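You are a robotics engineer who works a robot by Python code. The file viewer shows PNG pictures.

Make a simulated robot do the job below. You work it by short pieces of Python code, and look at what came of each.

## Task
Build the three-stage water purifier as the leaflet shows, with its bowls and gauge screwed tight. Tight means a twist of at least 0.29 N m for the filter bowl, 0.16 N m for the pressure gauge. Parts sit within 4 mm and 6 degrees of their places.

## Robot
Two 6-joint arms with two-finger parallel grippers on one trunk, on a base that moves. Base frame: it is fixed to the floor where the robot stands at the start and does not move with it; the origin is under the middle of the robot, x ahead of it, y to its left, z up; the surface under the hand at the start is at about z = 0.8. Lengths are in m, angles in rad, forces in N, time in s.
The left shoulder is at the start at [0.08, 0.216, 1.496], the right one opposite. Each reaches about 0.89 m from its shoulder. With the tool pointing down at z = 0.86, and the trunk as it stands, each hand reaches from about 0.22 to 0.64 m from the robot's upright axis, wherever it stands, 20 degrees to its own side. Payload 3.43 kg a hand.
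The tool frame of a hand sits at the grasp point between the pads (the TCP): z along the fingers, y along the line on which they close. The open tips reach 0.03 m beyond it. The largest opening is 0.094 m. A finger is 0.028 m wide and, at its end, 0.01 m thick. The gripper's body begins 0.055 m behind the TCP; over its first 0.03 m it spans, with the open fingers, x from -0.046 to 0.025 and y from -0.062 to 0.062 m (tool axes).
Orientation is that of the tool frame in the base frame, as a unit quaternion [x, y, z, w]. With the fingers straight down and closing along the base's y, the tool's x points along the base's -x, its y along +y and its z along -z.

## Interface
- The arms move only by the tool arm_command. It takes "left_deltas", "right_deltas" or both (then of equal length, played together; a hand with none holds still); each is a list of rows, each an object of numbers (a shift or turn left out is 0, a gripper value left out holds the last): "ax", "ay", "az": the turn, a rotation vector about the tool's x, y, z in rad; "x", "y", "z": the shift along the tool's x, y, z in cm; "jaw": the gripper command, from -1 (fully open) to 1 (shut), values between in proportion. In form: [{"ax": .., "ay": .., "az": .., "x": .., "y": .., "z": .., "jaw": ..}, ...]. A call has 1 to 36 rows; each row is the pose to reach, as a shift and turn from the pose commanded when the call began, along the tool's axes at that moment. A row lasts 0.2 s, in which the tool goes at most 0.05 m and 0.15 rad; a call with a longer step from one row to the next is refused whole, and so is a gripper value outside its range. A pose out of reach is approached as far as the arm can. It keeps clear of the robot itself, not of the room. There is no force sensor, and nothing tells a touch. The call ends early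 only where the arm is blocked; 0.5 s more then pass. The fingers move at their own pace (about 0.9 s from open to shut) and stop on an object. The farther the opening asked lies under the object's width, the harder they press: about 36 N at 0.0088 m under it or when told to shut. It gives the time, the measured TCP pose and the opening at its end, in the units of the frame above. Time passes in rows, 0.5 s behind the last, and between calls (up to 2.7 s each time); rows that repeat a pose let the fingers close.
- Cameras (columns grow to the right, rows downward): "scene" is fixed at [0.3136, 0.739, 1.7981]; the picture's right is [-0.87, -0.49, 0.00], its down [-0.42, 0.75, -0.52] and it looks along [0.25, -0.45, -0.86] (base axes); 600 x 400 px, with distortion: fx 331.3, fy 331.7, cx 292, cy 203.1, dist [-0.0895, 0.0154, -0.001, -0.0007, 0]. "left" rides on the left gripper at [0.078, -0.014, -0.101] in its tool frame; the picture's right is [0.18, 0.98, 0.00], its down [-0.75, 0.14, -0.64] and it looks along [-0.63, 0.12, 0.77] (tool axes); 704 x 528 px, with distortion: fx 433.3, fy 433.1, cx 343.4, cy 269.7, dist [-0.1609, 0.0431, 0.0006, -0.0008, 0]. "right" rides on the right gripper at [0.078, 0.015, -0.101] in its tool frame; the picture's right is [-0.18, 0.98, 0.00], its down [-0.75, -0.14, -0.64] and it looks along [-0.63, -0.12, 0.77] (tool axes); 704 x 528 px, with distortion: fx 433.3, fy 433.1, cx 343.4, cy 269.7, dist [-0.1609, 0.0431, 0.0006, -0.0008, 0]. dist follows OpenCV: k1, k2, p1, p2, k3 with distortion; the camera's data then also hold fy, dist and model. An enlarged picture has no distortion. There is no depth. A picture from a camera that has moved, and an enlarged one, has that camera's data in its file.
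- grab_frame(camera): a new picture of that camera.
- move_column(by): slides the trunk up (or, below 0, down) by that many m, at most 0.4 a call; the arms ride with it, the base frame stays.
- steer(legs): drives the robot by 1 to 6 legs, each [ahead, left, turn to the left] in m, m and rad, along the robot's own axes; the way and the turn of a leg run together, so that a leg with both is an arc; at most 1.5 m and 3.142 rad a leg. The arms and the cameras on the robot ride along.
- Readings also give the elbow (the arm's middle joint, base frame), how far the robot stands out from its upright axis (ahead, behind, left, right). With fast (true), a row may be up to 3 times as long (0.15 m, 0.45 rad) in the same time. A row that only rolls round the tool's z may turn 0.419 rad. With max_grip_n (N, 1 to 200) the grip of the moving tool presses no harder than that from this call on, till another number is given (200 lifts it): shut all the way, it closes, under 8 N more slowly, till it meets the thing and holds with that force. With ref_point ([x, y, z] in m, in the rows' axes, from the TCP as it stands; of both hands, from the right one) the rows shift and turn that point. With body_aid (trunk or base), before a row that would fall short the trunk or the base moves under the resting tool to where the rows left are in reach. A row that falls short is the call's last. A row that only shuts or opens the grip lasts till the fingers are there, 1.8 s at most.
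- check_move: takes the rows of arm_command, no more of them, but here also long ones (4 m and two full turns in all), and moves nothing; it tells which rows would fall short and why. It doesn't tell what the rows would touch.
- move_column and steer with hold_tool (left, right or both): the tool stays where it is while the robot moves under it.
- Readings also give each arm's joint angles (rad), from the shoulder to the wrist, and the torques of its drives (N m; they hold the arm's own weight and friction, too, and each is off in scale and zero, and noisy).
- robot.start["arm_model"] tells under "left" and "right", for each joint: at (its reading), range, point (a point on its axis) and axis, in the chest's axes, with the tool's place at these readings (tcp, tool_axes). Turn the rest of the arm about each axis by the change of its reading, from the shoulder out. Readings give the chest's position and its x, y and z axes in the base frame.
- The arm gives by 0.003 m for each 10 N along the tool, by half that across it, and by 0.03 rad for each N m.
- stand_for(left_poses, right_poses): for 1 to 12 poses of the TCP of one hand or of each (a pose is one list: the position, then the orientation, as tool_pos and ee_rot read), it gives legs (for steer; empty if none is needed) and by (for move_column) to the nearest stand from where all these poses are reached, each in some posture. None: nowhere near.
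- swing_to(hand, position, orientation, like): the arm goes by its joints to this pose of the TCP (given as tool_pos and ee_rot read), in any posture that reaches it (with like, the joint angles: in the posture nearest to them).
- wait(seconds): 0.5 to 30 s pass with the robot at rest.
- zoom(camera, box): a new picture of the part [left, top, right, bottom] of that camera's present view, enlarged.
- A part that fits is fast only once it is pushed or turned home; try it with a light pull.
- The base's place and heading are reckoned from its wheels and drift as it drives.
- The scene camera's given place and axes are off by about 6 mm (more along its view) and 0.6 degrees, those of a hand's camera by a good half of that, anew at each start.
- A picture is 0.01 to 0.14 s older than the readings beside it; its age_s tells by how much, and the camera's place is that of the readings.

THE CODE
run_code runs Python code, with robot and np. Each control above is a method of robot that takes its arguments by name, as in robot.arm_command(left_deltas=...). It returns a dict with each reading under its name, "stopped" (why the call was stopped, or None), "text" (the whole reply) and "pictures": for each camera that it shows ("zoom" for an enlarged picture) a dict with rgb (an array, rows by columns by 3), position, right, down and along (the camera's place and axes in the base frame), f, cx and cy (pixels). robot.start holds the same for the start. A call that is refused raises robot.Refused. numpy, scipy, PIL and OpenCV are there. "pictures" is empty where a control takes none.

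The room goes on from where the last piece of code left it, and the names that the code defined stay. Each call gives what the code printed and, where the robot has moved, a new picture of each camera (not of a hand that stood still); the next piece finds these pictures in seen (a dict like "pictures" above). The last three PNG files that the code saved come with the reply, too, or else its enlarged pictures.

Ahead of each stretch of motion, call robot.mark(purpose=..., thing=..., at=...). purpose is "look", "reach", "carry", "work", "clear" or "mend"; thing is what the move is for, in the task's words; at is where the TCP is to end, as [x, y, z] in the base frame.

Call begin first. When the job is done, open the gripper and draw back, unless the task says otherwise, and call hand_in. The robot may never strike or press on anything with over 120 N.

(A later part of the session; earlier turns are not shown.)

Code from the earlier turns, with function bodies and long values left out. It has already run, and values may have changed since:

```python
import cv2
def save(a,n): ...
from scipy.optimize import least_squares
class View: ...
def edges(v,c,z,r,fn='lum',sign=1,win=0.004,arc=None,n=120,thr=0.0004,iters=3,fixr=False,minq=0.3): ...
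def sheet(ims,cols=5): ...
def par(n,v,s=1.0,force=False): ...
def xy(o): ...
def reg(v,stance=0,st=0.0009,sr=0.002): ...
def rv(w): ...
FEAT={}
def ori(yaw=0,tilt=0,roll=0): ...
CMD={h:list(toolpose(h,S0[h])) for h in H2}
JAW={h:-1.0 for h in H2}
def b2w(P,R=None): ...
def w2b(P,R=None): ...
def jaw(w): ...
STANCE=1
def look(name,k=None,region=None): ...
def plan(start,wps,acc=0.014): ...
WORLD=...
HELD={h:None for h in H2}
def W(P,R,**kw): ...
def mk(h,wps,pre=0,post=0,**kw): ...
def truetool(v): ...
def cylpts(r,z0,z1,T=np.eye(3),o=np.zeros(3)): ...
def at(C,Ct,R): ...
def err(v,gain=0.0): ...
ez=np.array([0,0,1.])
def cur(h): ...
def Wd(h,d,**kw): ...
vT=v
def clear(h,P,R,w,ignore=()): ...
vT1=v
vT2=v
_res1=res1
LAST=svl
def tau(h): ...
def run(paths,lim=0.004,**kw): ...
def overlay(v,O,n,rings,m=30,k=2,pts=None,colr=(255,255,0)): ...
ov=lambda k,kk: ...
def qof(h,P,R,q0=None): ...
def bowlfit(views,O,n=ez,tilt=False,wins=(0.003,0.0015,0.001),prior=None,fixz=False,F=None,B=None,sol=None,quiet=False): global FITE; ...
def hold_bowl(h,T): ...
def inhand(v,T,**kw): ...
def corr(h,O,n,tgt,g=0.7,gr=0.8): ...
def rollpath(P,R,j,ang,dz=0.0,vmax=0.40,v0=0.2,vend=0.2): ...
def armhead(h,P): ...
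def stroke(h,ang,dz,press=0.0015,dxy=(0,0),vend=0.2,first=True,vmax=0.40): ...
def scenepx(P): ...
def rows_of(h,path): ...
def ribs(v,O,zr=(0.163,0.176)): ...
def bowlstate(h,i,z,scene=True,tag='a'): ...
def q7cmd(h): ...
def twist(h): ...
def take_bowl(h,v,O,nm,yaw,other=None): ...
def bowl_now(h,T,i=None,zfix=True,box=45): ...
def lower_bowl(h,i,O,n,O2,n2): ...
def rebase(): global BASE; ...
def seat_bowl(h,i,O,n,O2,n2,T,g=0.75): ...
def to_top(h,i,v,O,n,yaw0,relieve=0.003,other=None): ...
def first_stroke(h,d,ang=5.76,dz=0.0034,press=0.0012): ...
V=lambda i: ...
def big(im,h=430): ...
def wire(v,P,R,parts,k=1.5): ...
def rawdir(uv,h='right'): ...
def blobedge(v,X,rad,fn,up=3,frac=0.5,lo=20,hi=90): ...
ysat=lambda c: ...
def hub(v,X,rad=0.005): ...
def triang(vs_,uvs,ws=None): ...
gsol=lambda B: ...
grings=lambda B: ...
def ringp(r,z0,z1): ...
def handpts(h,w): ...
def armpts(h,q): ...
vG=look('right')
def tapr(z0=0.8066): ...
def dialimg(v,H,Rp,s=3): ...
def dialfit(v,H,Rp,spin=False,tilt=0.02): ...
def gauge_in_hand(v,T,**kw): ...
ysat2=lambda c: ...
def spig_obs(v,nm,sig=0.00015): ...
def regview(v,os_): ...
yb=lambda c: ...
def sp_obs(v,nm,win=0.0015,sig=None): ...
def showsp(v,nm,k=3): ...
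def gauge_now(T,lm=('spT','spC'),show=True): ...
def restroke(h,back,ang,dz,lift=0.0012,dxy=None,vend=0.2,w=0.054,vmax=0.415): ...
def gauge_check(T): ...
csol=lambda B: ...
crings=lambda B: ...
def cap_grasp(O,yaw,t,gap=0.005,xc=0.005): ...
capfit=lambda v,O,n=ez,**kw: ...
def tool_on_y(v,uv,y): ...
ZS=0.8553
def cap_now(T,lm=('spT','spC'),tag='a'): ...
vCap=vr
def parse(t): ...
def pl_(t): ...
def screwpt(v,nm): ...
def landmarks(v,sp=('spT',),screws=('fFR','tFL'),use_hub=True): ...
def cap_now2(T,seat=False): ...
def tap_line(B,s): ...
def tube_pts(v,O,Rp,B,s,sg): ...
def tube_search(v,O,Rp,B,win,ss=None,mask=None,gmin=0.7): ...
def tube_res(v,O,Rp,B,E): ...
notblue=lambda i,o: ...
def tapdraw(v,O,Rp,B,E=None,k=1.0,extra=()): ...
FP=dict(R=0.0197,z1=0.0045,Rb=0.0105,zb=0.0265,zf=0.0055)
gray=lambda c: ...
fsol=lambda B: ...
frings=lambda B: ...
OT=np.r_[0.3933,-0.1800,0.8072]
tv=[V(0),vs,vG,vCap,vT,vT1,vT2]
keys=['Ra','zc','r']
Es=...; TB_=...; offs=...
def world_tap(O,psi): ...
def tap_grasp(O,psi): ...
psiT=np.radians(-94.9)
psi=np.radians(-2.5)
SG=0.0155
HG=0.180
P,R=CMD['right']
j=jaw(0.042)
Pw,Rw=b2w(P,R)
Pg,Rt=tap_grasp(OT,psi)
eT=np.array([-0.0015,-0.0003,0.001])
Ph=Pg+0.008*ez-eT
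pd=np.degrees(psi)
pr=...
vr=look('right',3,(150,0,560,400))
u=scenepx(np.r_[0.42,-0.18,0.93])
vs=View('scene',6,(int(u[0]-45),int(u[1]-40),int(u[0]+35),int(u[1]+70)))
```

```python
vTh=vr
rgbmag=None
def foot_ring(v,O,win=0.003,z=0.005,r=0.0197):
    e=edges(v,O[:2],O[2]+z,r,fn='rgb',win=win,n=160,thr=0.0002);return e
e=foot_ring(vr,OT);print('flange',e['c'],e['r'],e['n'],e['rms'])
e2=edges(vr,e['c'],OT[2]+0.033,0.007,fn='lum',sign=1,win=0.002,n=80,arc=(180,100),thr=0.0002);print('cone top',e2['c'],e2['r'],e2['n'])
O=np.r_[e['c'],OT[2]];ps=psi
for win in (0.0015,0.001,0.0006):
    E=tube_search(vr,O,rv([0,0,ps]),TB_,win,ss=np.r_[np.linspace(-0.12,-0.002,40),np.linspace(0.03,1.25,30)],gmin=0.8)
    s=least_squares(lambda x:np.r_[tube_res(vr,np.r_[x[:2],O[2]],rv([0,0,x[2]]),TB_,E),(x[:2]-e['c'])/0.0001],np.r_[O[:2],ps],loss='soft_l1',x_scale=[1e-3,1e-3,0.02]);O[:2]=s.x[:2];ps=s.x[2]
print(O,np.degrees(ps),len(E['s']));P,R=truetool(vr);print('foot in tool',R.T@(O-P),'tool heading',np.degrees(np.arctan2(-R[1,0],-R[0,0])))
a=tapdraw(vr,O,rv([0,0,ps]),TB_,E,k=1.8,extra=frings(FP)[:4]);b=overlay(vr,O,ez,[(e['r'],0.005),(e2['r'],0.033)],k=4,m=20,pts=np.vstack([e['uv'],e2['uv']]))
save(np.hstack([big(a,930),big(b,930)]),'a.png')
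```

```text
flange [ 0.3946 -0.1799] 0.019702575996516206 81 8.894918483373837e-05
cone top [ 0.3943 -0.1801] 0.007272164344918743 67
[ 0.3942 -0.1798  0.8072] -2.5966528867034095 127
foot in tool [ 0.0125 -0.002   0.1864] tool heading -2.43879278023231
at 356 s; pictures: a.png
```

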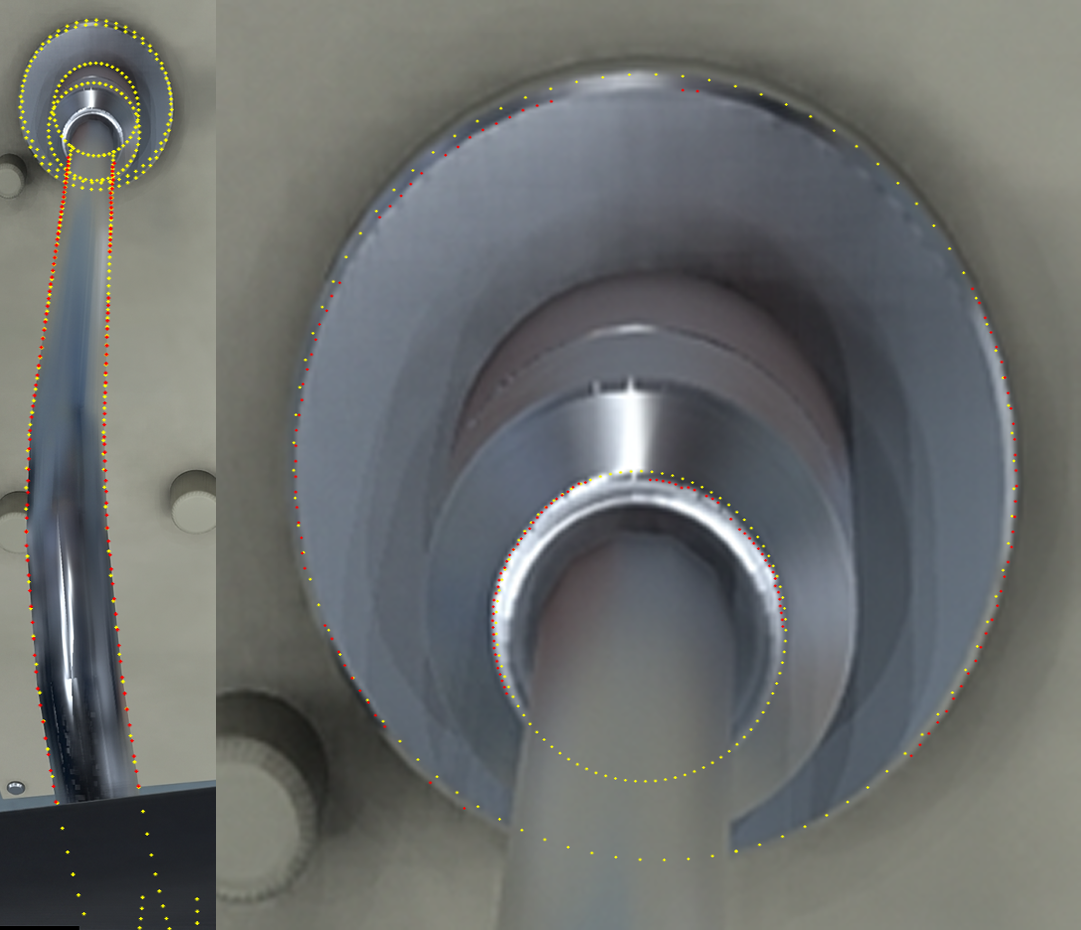

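```python
OT2=O.copy();Pg,Rt=tap_grasp(OT2,ps);d=Pg-truetool(vr)[0];print(d)
for k in list(WORLD):
    if k.startswith(('tap','arch')): del WORLD[k]
pr=mk('right',[Wd('right',d*[0.85,0.85,1],v=0.004)]);pr+=[(pr[-1][0],pr[-1][1],1.0)]
robot.mark(purpose='reach',thing='tap',at=w2b(Pg).tolist())
run({'right':pr})
def tap_fit(v,O,Rp,wins=(0.002,0.001,0.0006),free_z=False):
    """pose of the tap from its foot (flange and cone) and the outline of stem and arch"""
    x=np.zeros(6)
    for win in wins:
        O1=O+x[:3];R1=rv(x[3:])@Rp;n=R1[:,2]
        c1=O1+0.005*n;c2=O1+0.033*n
        e=edges(v,c1[:2],c1[2],0.0197,fn='rgb',win=max(win,0.0012),n=160,thr=0.0002,fixr=True);az=np.degrees(np.arctan2(*(v.p-O1)[1::-1]))
        e2=edges(v,c2[:2],c2[2],0.00727,fn='lum',sign=1,win=max(win,0.001),n=80,arc=(az,100),thr=0.0002,fixr=True)
        E=tube_search(v,O1,R1,TB_,win,ss=np.r_[np.linspace(-0.12,-0.002,40),np.linspace(0.03,0.55,12)],gmin=0.8,mask=lambda i,o:o.mean()>95)
        rings=[(q,z,r) for q,z,r in ((e,0.005,0.0197),(e2,0.033,0.00727)) if q is not None];Ds=[v.dirs(q['uv'])@v.R.T for q,_,_ in rings]
        def f(y):
            R2=rv(y[3:])@Rp;p=R2.T@(v.p-O-y[:3]);return np.concatenate([tube_res(v,O+y[:3],R2,TB_,E)]+[_res1('circ',p,D@R2,np.zeros(2),(z,r))/0.00012 for D,(_,z,r) in zip(Ds,rings)]+[[y[2]/0.0003,y[3]/0.02,y[4]/0.02,y[5]/0.01],[((y[:3]+(R2-Rp)@[0.015,0,0.2])@Rp[:,0])/0.0007]])
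        s=least_squares(f,x,loss='soft_l1',x_scale=[1e-3]*3+[0.01]*3);x=s.x
    O1=O+x[:3];R1=rv(x[3:])@Rp;global TAPE;TAPE=(E,rings)
    print('  tap foot',np.round(O1,4),'axis',np.round(R1[:2,2],4),'spout heading %.1f'%np.degrees(np.arctan2(R1[1,0],R1[0,0])),'n',len(E['s']),[q['n'] for q,_,_ in rings],'rms %.2f'%np.sqrt(np.mean(s.fun**2)));return O1,R1
def show_tap(v,O,Rp,tag='a'):
    E,rings=TAPE;a=tapdraw(v,O,Rp,TB_,E,k=1.5,extra=frings(FP)[:2]);b=overlay(v,O,Rp[:,2],[(0.0197,0.005),(0.00727,0.033)],k=3,m=60,pts=np.vstack([q['uv'] for q,_,_ in rings]) if rings else None)
    save(np.hstack([big(a,780),big(b,780)]),tag+'.png')
vr=look('right',3,(150,0,560,400));err(vr)
O,Rp=tap_fit(vr,OT2,rv([0,0,ps]));P,R=truetool(vr);TT=(R.T@(O-P),R.T@Rp);print('foot in tool',TT[0],'\n',TT[1])
show_tap(vr,O,Rp)
```

```text
[ 0.0025 -0.0026 -0.0064]
  right 3 rows; joint margin (0.156, 5, 0) near: {}
t 357.9 stopped None chest [0.0058 0.1982 1.5063]
  right cam-pose [ 0.4101 -0.1758  0.9895] -cmd mm [-0.5  1.8  1.6] mrad [-2.2  1.   0.7] | read-cam [ 0.2 -0.8 -1.7] [2.2 1.  1.4] w 0.0138
     q [ 0.48   0.016  0.     1.826 -0.003 -1.843 -0.422] tau [-0.04  9.46 -0.27  6.61  0.    0.27 -0.04]
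  true-cmd mm [-0.5  1.8  1.6] mrad [-2.2  1.   0.7]
  tap foot [ 0.3963 -0.1793  0.8072] axis [-0.0121  0.0023] spout heading -2.6 n 71 [93, 61] rms 0.85
foot in tool [0.0145 0.0003 0.1822] 
 [[-0.9999 -0.0018  0.0131]
 [-0.0018  1.     -0.0004]
 [-0.0131 -0.0004 -0.9999]]
at 358 s; pictures: scene, right, a.png
```

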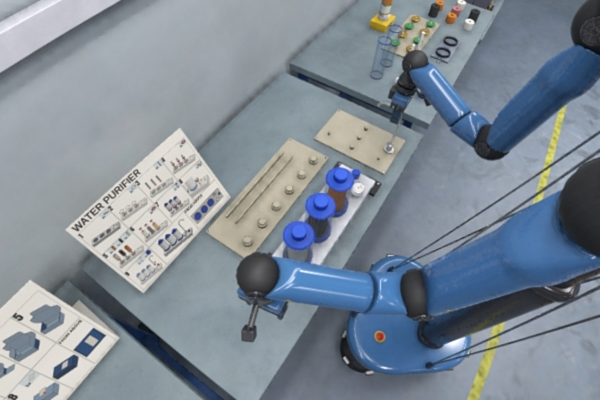

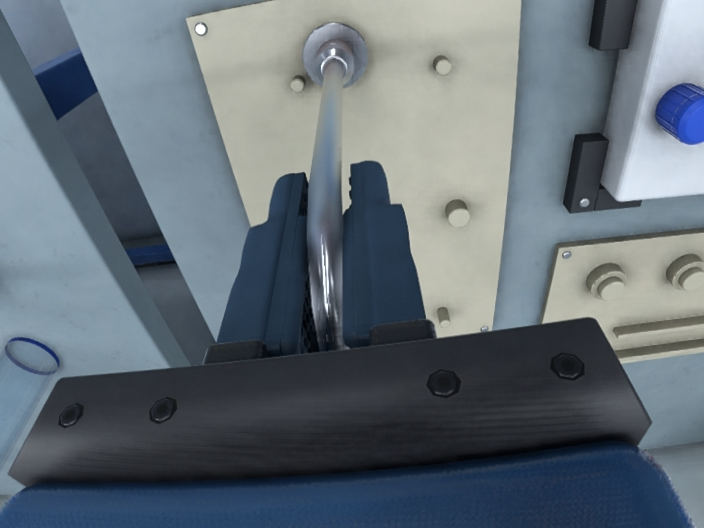

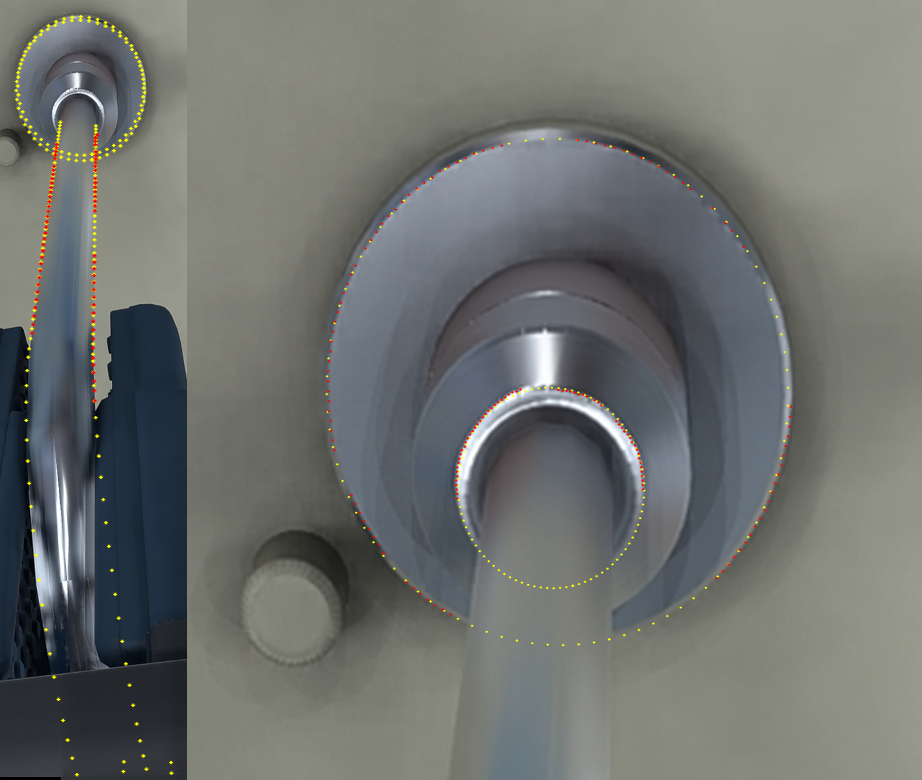

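```python
def cone_ring(v,O,n,win=0.0025):
    c2=O+0.033*n;az=np.degrees(np.arctan2(*(v.p-O)[1::-1]))
    e2=edges(v,c2[:2],c2[2],0.00727,fn='lum',sign=1,win=win,n=80,arc=(az,100),thr=0.0002,fixr=True);return np.r_[e2['c'],c2[2]],e2
c2,e2=cone_ring(vr,np.r_[0.3955,-0.1793,0.8072],ez);O=c2-0.033*ez;TT=(R.T@(O-P),R.T@rv([0,0,np.radians(-2.6)]));print(O,TT[0],e2['n'])
cl=TT[0]+tap_line(TB_,np.r_[np.linspace(-0.14,0,10),np.linspace(0.3,2.75,10)])[0]@TT[1].T
HELD['right']=dict(w=0.0138,pts=np.vstack([TT[0]+cylpts(0.02,0,0.006)@TT[1].T,TT[0]+cylpts(0.011,0.006,0.03)@TT[1].T,cl]))
RT=lambda a:rv([0,0,np.radians(a)])@TT[1].T
pT=np.degrees(psiT);eT=np.array([-0.0008,0.0,0.001])
Pt=at(np.r_[xy('spT'),ZS+0.006],TT[0],RT(pT))-eT;P0,Q0=cur('right')
pr=mk('right',[W(P0+0.018*ez,Q0,v=0.006,blend=0.003),W(at(np.r_[0.415,-0.155,0.850],TT[0],RT(-10)),RT(-10),v=0.025,blend=0.02),W(at(np.r_[0.535,-0.005,0.863],TT[0],RT(-72)),RT(-72),blend=0.04),W(Pt+[0.008,-0.018,0.001],RT(pT),blend=0.008),W(Pt,RT(pT),v=0.007)])
run({'right':pr},dry=True)
```

```text
[ 0.3959 -0.1794  0.8072] [0.015  0.0003 0.1823] 61
  right 21 rows; joint margin (0.029, 5, 6) near: {'held-table': (np.float64(5.1), 0), 'held-spT': (np.float64(6.9), 17)}
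check_move: every row is in reach
at 358 s; pictures: scene
```

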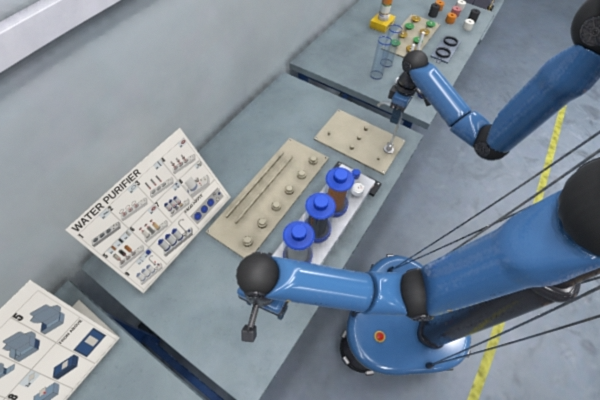

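```python
robot.mark(purpose='carry',thing='tap over the back spigot',at=w2b(Pt).tolist())
run({'right':pr})
vr=look('right',4,(180,0,520,260));err(vr);P,R=truetool(vr)
c2,e2=cone_ring(vr,P+R@TT[0],(R@TT[1])[:,2],win=0.004);O=c2-0.033*(R@TT[1])[:,2];print(O,'in tool',R.T@(O-P),e2['n'])
im=vr.im.astype(np.uint8).copy()
for p in e2['uv']: cv2.circle(im,tuple(p.round().astype(int)),1,(255,0,0),-1)
for X in (np.r_[xy('spG'),0.8733],np.r_[xy('spC'),0.866]): cv2.drawMarker(im,tuple(vr.proj(X[None])[0].astype(int)),(255,255,0),0,14)
save(im,'a.png')
```

```text
right 21 rows; joint margin (0.029, 5, 6) near: {'held-table': (np.float64(5.1), 0), 'held-spT': (np.float64(6.9), 17)}
t 362.4 stopped None chest [0.0063 0.1982 1.5062]
  right cam-pose [0.4967 0.0638 1.0434] -cmd mm [-0.3 -1.4  0.8] mrad [ 0.1  0.7 -4.8] | read-cam [ 0.9  1.4 -0.5] [-1.  -0.   2.1] w 0.0138
     q [-0.18   0.201  0.     1.77   0.002 -1.974  1.852] tau [ 0.32 14.66 -0.34  8.22  0.23  0.09 -0.08]
  true-cmd mm [-0.3 -1.4  0.8] mrad [ 0.1  0.7 -4.8]
[0.4976 0.0741 0.8611] in tool [ 0.0141 -0.0006  0.1823] 35
at 362 s; pictures: scene, right, a.png
```

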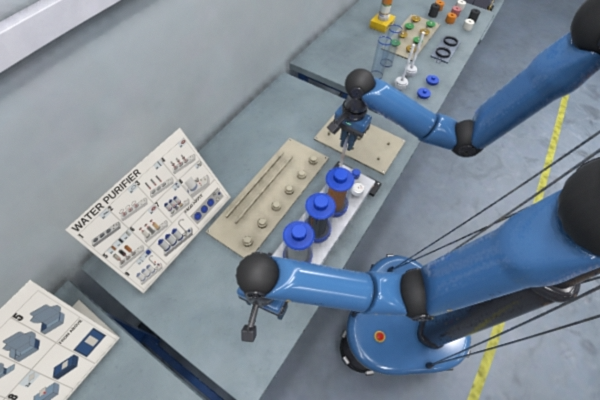

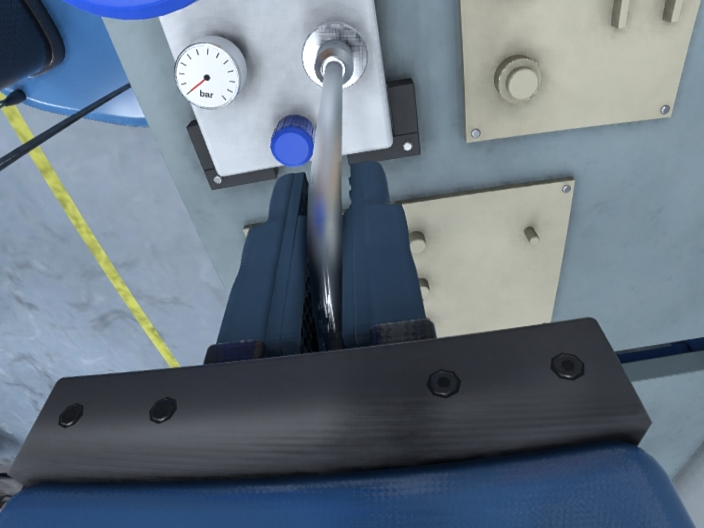

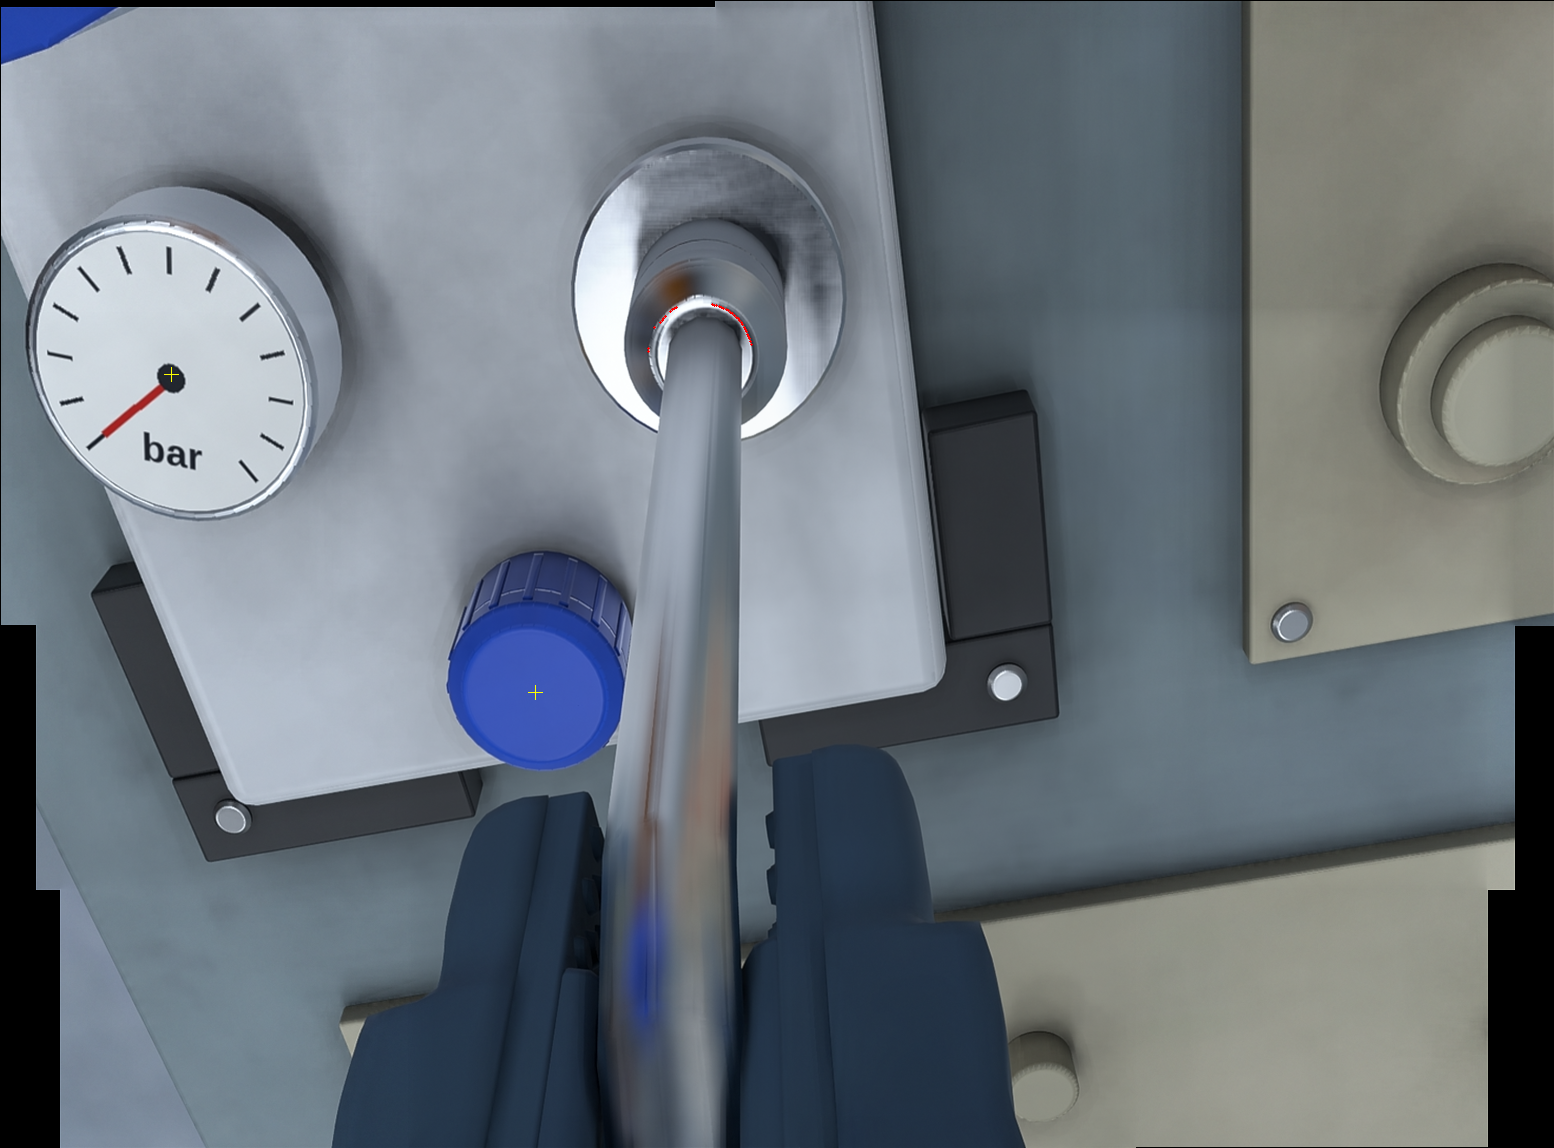

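```python
CAPXY=xy('spC')+[0.00016,0.0003];par('capm.x',CAPXY[0],1e-6);par('capm.y',CAPXY[1],1e-6);par('capm.z',0.866,1e-6);FEAT['capp']=('pt',('capm.z',))
def reg_tapview(v):
    Oc_,_=capfit(v,np.r_[CAPXY,0.8401],fixz=0.00005,quiet=True,wins=(0.003,0.0015,0.0008));X=np.r_[xy('spG'),0.8733]
    os_=[dict(v=v,obj='spG',feat='hubp',uv=np.array([hub(v,X,0.0045)]),c=xy('spG'),z=0.8733,sig=0.0001),dict(v=v,obj='capm',feat='capp',uv=v.proj((Oc_+[0,0,0.0259])[None]),c=CAPXY,z=0.866,sig=0.0002)]
    regview(v,os_)
FO=[dict(n_='sl',k='ring',g=lambda B:(0.02,0.0035),arc=(112,42),fn='lum',s=-1,n=40,min=1.0),dict(n_='sr',k='ring',g=lambda B:(0.02,0.0035),arc=(-112,42),fn='lum',s=-1,n=40,min=1.0),
    dict(n_='near',k='ring',g=lambda B:(0.02,0.0005),arc=(0,40),fn='lum',s=1,n=30,min=0.5)]
def foot_now(T,tag='a',fresh=True,v=None):
    if fresh: v=look('right',4,(150,0,440,200))
    reg_tapview(v);err(v);P,R=truetool(v);Rp=R@T[1];O0=P+R@T[0]
    O,n=bowlfit([v],O0,Rp[:,2],F=FO,B={},sol=lambda B:[],fixz=0.0001,wins=(0.0012,0.0008,0.0005),quiet=True)
    print('  foot off mm',np.round((O[:2]-xy('spT'))*1e3,2),'z %.4f'%O[2],'axis',np.round(n[:2],4),'spout %.1f'%np.degrees(np.arctan2(Rp[1,0],Rp[0,0])),'in-hand change',np.round((R.T@(O-P)-T[0])*1e3,2),[len(e['th']) for e in FITE[0]])
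    save(overlay(v,O,n,[(0.02,0.0005),(0.02,0.0035),(0.011,0.0055),(0.011,0.028),(0.0073,0.033)],k=3,m=25,pts=np.vstack([e['uv'] for e in FITE[0]])),tag+'.png');return v,O,n
vr,O,n=foot_now(TT,fresh=False,v=vr)
```

```text
solved 6 rms mm 0.095 bad []
  view shift mm [ 0.1787  0.2422 -0.5114]
  true-cmd mm [-0.1 -1.2  0.3] mrad [ 1.   0.6 -3.7]
  foot off mm [ 0.68 -0.6 ] z 0.8633 axis [ 0.0006 -0.001 ] spout -95.1 in-hand change [ 0.4   0.03 -2.72] [40, 40, 30]
at 362 s; pictures: a.png
```

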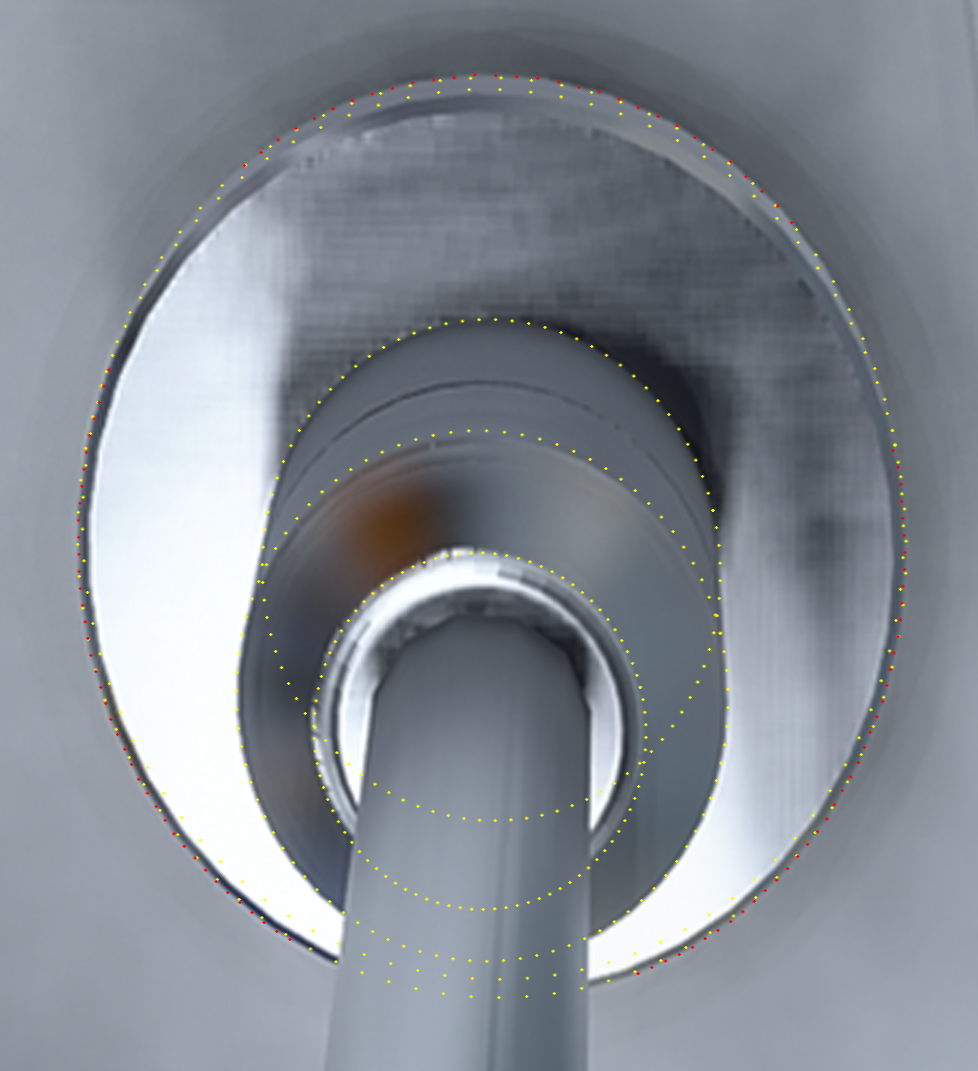

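```python
for f_ in FO: f_['g']=(lambda B:(0.0202,0.0005)) if f_['n_']=='near' else (lambda B:(0.0202,0.0035))
vr,O,n=foot_now(TT,fresh=False,v=vr)
WORLD.pop('spT',None)
d=np.r_[(xy('spT')-O[:2])*0.75,ZS+0.0018-O[2]];print(d)
robot.mark(purpose='carry',thing='tap onto the back spigot',at=w2b(cur('right')[0]+d).tolist())
run({'right':mk('right',[Wd('right',[d[0],d[1],-0.0012],v=0.0015,blend=0.0006),Wd('right',d,v=0.002)])})
vr,O,n=foot_now(TT)
```

```text
solved 6 rms mm 0.092 bad []
  view shift mm [0.0031 0.0022 0.0158]
  true-cmd mm [-0.1 -1.2  0.3] mrad [ 1.   0.6 -3.8]
  foot off mm [ 0.48 -1.15] z 0.8607 axis [ 0.0006 -0.001 ] spout -95.1 in-hand change [-0.18 -0.13 -0.11] [40, 40, 30]
[-0.0004  0.0009 -0.0036]
  right 3 rows; joint margin (0.037, 5, 0) near: {}
t 363.4 stopped None chest [0.0062 0.1979 1.5062]
  right cam-pose [0.495  0.0648 1.0391] -cmd mm [-1.7 -1.2  0.2] mrad [ 1.1  3.2 -1.6] | read-cam [ 0.8 -0.3 -0.2] [-0.6 -1.1 -1.1] w 0.0138
     q [-0.182  0.197  0.     1.763  0.002 -1.963  1.854] tau [ 0.07 15.77 -0.76  8.68  0.13  0.09 -0.14]
solved 6 rms mm 0.029 bad []
  view shift mm [ 1.2606 -0.0349 -0.4007]
  true-cmd mm [-0.4 -1.3 -0.2] mrad [ 1.3  1.7 -1. ]
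  foot off mm [-0.38 -0.32] z 0.8567 axis [ 0.0017 -0.0013] spout -95.0 in-hand change [-0.15 -0.12 -0.2 ] [40, 38, 30]
at 363 s; pictures: scene, right, a.png
```

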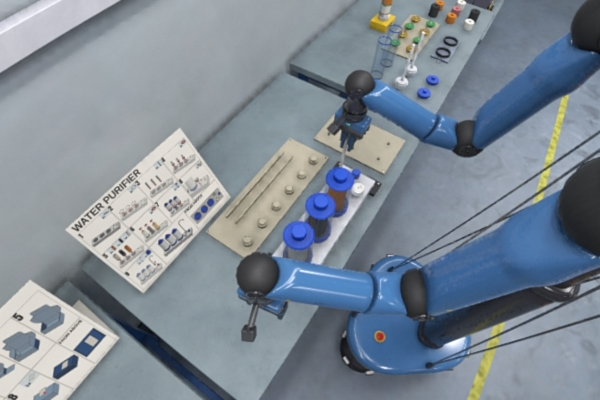

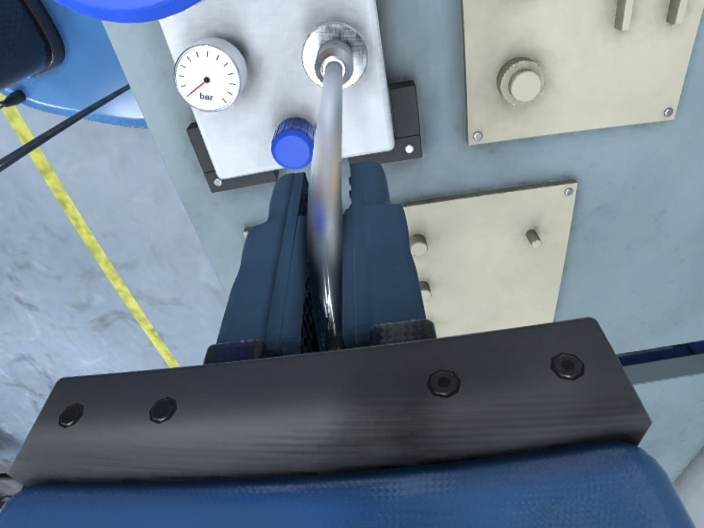

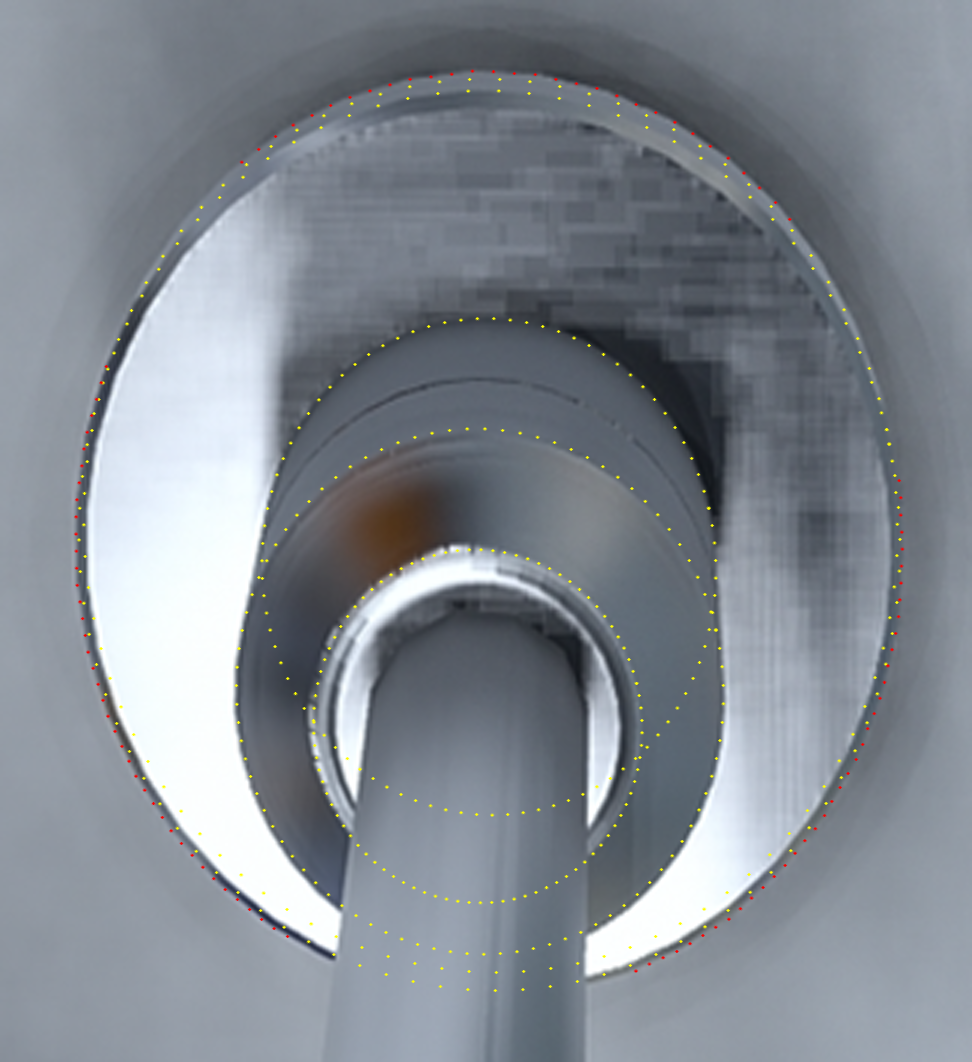

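```python
t0=tau('right').copy();z0=LAST['right_tool_pos'][2]
robot.mark(purpose='work',thing='push the tap home on the back spigot',at=w2b(cur('right')[0]+(0.8393-O[2])*ez).tolist())
run({'right':mk('right',[Wd('right',[0.0002,0.0002,-0.007],v=0.002)])})
dt=tau('right')-t0;dz=LAST['right_tool_pos'][2]-z0;print('dtau',dt,dz)
if dt[1]>-3.0 and dt[3]>-2.2 and dz<-0.0045:
    run({'right':mk('right',[Wd('right',[0,0,0.8393-(O[2]-0.007)-0.009],v=0.004)],post=1)},lim=-1)
    print('dtau',tau('right')-t0,LAST['right_tool_pos'][2]-z0)
vr,O,n=foot_now(TT)
```

```text
right 4 rows; joint margin (0.051, 5, 0) near: {}
t 364.5 stopped None chest [0.0063 0.198  1.5062]
  right cam-pose [0.495  0.0648 1.0325] -cmd mm [-1.9 -1.5  0.6] mrad [-0.5  0.  -2.1] | read-cam [1.2 0.  0.2] [ 2.3 -2.3 -0.6] w 0.0138
     q [-0.182  0.188  0.     1.752  0.002 -1.943  1.854] tau [ 0.15 13.99 -0.41  9.16  0.23 -0.07 -0.09]
dtau [ 0.08 -1.78  0.35  0.48  0.1  -0.16  0.05] -0.006199999999999983
  right 6 rows; joint margin (0.078, 5, 0) near: {'held-housing': (np.float64(-5.7), 4)}
t 365.9 stopped None chest [0.0042 0.1981 1.5073]
  right cam-pose [0.4957 0.0645 1.0212] -cmd mm [-1.1 -1.8  8.7] mrad [-0.7  0.2 -1.5] | read-cam [ 0.6  0.8 -0.6] [ 2.4 -2.4 -1.2] w 0.0138
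     q [-0.182  0.188  0.     1.71   0.002 -1.902  1.854] tau [-1.31  6.92 -0.31  2.34  0.9  -0.15 -0.11]
dtau [-1.38 -8.85  0.45 -6.34  0.77 -0.24  0.03] -0.018299999999999983
solved 6 rms mm 0.042 bad []
  view shift mm [ 0.5178  0.5631 -0.6704]
  true-cmd mm [-0.6 -1.3  8. ] mrad [ 0.4 -0.5 -1.2]
  foot off mm [ 0.07 -0.95] z 0.8384 axis [-0.0005 -0.0004] spout -95.0 in-hand change [-0.82  0.01 -0.06] [17, 10, 30]
at 366 s; pictures: scene, right, a.png
```

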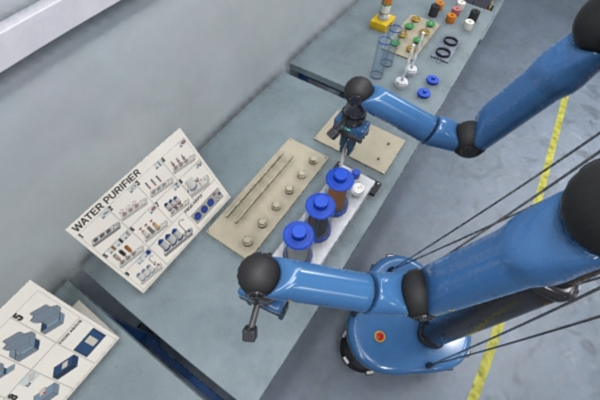

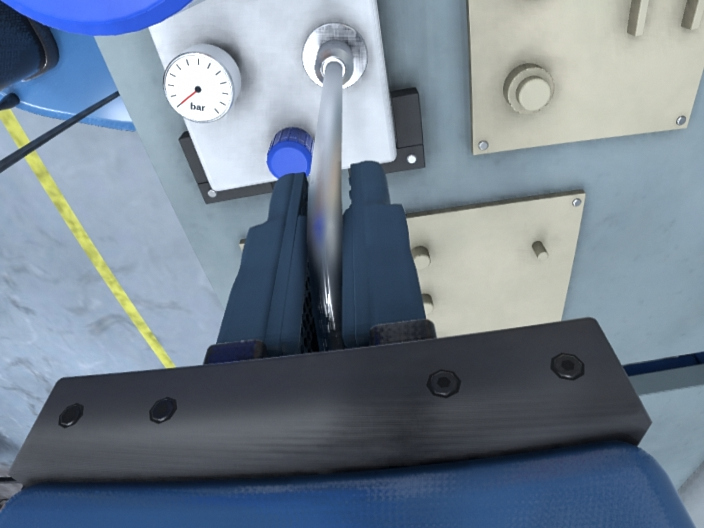

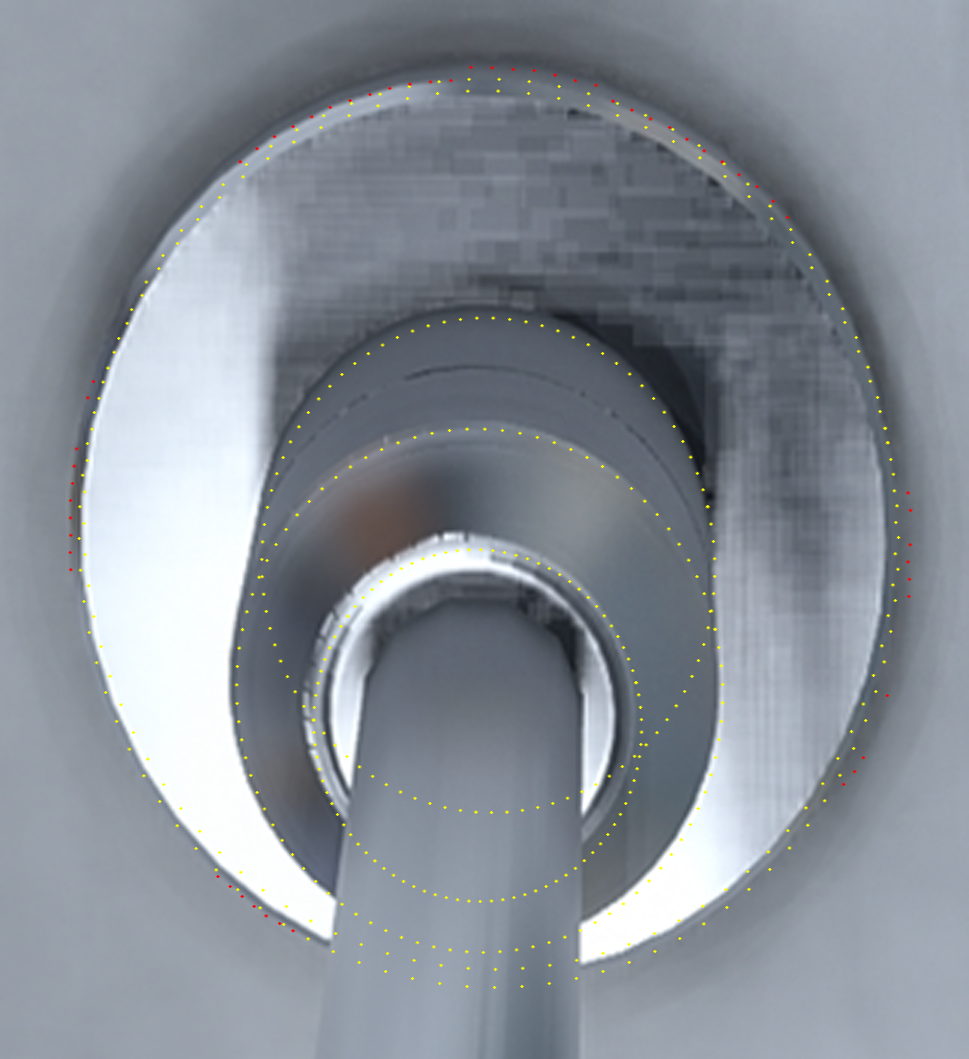

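```python
P,R=CMD['right'];jo=jaw(0.020)
robot.mark(purpose='work',thing='push the tap home on the back spigot',at=w2b(cur('right')[0]-0.0035*ez).tolist())
run({'right':[(P-k*ez,R,1.0) for k in (0.002,0.0035)]},lim=-1,quiet=True);print('dtau',tau('right')-t0,LAST['right_tool_pos'],LAST['right_gripper_width'])
P,R=CMD['right']
robot.mark(purpose='clear',thing='ease off the tap',at=w2b(cur('right')[0]+0.011*ez).tolist())
run({'right':[(P+k*ez,R,1.0) for k in (0.004,0.0075,0.0092)]+[(P+0.0092*ez,R,jo),(P+0.0105*ez,R,jo)]},lim=-1)
vA=look('right',4,(150,0,440,380));reg_tapview(vA);err(vA);P,R=truetool(vA)
Os=np.r_[xy('spT'),0.8393];O=Os.copy();ps=psiT
for win in (0.0015,0.001,0.0006):
    E=tube_search(vA,O,rv([0,0,ps]),TB_,win,ss=np.r_[np.linspace(-0.12,-0.002,40),np.linspace(0.03,1.2,30)],gmin=0.8)
    s=least_squares(lambda x:np.r_[tube_res(vA,np.r_[x[:2],O[2]],rv([0,0,x[2]]),TB_,E),(x[:2]-Os[:2])/0.0002],np.r_[O[:2],ps],loss='soft_l1',x_scale=[1e-3,1e-3,0.02]);O[:2]=s.x[:2];ps=s.x[2]
print('off',(O-Os)*1e3,'spout',np.degrees(ps),'arch in tool',R.T@(O+[0,0,0.2]-P))
save(tapdraw(vA,O,rv([0,0,ps]),TB_,E,k=2,extra=[(0.0202,0.0035),(0.0073,0.033)]),'a.png')
```

```text
dtau [ -1.31 -13.45   0.12  -9.2    0.95   0.17   0.09] [0.4964, 0.0653, 1.0206] 0.0138
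  right 5 rows; joint margin (0.104, 5, 4) near: {'held-housing': (np.float64(-5.2), 0)}
t 368.1 stopped None chest [0.0072 0.1984 1.5067]
  right cam-pose [0.4947 0.0666 1.0209] -cmd mm [-2.1  0.3  1.4] mrad [-1.4 -1.6  0.1] | read-cam [ 0.2 -1.3 -1. ] [ 3.1 -0.7 -0. ] w 0.0197
     q [-0.183  0.18   0.     1.723  0.002 -1.902  1.854] tau [-0.22 14.58 -0.18  8.37  0.11 -0.01 -0.01]
solved 6 rms mm 0.110 bad []
  view shift mm [ 0.5167 -0.7053 -1.2166]
  true-cmd mm [-1.6 -0.4  0.2] mrad [-1.3 -2.3  0.8]
off [0.4746 0.7503 0.    ] spout -95.64007929395315 arch in tool [ 0.0154  0.0013 -0.0196]
at 368 s; pictures: scene, right, a.png
```

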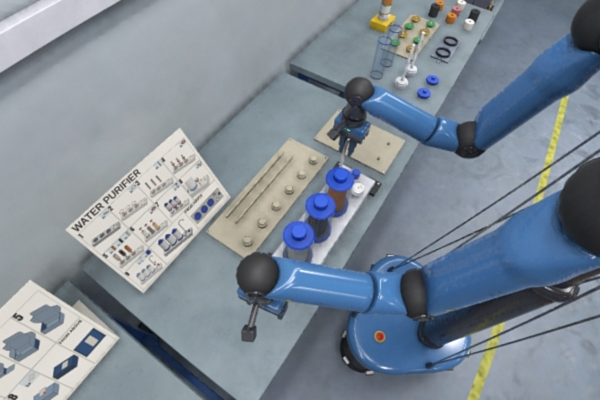

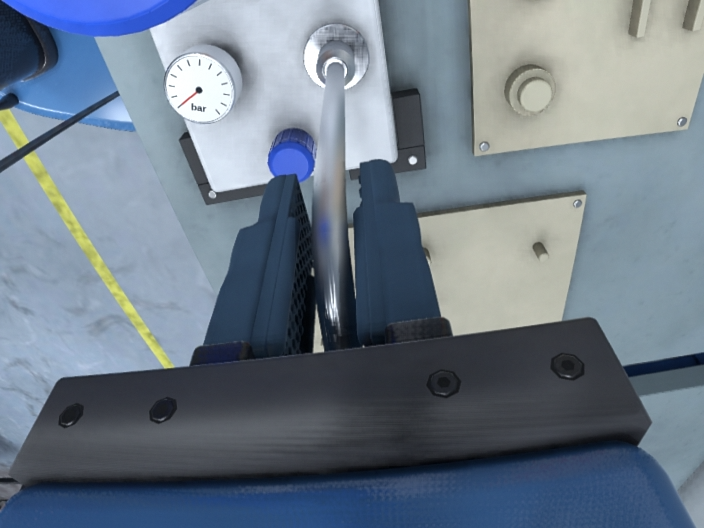

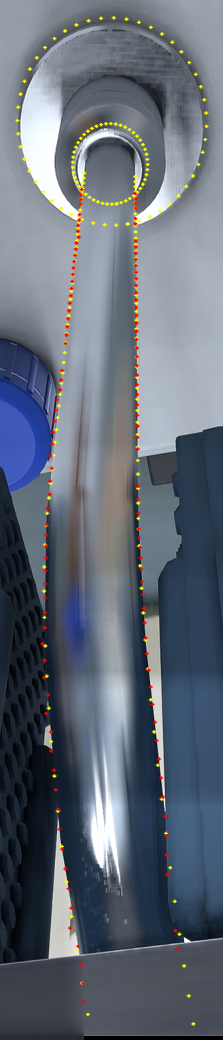

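```python
import inspect
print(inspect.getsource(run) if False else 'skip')
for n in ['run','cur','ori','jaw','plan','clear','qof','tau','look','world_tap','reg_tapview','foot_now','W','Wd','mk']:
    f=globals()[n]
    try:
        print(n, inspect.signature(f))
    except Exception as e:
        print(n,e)
print(CMD['right'], JAW, jo, psiT, HELD)
print(cur('right'))
print(type(WORLD), (list(WORLD.keys()) if isinstance(WORLD,dict) else len(WORLD)))
print(tau('right'), t0)
```

```text
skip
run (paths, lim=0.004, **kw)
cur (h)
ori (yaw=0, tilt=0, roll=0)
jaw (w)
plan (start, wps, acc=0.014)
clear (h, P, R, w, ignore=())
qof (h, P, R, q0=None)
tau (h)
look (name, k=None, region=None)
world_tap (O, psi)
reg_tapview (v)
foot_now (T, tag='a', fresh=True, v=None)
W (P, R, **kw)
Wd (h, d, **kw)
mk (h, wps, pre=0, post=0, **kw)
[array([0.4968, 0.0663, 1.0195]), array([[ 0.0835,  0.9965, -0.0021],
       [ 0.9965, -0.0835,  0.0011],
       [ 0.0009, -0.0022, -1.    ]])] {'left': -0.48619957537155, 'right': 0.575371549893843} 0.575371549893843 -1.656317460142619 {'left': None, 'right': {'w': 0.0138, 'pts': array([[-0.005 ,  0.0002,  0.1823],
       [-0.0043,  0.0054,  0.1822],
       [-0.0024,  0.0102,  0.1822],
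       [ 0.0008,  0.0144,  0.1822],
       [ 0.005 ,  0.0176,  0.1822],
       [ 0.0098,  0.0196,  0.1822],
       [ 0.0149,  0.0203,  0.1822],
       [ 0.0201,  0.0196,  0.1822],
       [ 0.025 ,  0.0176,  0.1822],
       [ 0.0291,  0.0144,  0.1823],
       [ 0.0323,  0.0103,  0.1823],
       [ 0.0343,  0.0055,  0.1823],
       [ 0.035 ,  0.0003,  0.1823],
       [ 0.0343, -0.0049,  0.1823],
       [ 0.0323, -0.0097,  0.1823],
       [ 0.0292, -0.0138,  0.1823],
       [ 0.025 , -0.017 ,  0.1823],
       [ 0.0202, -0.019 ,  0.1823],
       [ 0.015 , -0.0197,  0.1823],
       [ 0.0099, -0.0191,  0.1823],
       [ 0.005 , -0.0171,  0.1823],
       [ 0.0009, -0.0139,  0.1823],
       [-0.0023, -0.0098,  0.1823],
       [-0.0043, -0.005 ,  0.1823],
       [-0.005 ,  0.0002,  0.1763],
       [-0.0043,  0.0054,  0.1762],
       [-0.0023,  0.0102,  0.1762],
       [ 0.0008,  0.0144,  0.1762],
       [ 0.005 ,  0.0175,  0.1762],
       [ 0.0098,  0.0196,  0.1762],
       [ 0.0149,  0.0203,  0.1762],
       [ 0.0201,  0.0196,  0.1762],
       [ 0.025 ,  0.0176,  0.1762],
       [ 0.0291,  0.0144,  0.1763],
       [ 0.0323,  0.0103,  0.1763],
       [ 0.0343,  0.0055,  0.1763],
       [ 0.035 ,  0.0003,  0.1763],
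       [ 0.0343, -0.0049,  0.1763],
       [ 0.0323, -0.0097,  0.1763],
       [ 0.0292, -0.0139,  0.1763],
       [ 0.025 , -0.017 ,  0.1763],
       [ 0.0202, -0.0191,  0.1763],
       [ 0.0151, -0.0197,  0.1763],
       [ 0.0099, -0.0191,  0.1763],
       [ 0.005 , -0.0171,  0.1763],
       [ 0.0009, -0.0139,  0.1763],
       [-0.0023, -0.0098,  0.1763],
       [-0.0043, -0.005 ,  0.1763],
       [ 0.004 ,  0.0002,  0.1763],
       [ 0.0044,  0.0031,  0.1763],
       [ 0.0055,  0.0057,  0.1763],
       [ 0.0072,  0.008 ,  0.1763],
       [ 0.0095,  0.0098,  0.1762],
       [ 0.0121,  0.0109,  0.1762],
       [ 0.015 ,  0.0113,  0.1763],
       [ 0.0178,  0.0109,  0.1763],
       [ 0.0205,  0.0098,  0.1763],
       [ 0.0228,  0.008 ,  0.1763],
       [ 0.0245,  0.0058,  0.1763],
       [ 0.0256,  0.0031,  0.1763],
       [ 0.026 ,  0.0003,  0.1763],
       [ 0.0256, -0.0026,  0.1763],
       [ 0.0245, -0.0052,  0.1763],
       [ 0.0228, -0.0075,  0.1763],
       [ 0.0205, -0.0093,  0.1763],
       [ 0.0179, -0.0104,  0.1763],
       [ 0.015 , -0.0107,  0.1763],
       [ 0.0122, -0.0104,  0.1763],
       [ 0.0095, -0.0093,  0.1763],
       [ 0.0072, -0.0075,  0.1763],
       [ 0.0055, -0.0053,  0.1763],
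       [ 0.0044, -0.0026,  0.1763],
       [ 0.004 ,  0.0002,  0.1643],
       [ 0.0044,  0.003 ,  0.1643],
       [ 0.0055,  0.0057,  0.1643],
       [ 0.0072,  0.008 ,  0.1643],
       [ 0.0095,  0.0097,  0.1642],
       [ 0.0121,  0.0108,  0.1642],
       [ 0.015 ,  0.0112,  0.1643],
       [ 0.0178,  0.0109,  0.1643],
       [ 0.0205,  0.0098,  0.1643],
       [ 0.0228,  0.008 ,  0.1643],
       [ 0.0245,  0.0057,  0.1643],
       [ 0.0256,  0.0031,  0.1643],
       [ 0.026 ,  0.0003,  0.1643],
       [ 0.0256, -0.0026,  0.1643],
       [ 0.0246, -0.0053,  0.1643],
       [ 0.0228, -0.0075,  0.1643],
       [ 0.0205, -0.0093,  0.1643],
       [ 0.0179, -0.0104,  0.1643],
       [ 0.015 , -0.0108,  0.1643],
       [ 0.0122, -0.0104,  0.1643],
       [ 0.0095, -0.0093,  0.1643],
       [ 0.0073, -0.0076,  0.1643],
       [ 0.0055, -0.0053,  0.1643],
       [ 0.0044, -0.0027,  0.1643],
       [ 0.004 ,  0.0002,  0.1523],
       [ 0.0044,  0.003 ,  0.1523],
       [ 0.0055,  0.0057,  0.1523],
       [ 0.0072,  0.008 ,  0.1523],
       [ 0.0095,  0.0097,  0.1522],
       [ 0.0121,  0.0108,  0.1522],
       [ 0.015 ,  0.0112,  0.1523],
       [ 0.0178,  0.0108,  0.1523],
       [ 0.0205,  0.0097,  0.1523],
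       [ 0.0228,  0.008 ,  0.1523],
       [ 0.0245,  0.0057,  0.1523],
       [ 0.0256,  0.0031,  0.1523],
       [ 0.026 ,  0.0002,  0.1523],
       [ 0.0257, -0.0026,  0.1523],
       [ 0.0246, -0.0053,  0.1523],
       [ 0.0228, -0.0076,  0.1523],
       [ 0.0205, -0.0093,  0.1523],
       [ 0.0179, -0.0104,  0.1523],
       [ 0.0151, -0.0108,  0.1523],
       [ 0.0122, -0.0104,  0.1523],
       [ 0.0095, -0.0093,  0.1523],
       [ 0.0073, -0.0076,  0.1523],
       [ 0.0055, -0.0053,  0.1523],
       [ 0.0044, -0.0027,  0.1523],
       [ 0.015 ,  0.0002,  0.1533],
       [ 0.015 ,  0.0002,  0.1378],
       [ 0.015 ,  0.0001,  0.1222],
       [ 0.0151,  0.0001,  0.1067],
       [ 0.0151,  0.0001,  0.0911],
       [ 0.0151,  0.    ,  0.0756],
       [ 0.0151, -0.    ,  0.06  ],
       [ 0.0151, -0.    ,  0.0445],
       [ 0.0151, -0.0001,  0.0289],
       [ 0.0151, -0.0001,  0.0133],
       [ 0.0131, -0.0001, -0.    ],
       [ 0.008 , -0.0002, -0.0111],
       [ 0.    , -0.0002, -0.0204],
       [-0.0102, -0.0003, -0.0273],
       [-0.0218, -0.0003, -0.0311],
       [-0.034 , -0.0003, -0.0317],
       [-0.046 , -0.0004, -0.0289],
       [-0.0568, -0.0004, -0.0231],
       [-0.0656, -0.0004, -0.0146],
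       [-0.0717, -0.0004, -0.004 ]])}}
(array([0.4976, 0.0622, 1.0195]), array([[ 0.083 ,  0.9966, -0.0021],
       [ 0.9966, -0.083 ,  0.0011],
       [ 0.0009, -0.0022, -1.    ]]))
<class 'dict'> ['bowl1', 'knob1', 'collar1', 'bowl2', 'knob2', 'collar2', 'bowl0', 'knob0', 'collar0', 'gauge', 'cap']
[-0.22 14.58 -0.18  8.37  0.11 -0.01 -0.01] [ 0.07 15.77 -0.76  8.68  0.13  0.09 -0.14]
at 368 s; pictures: none, as the robot has not moved
```

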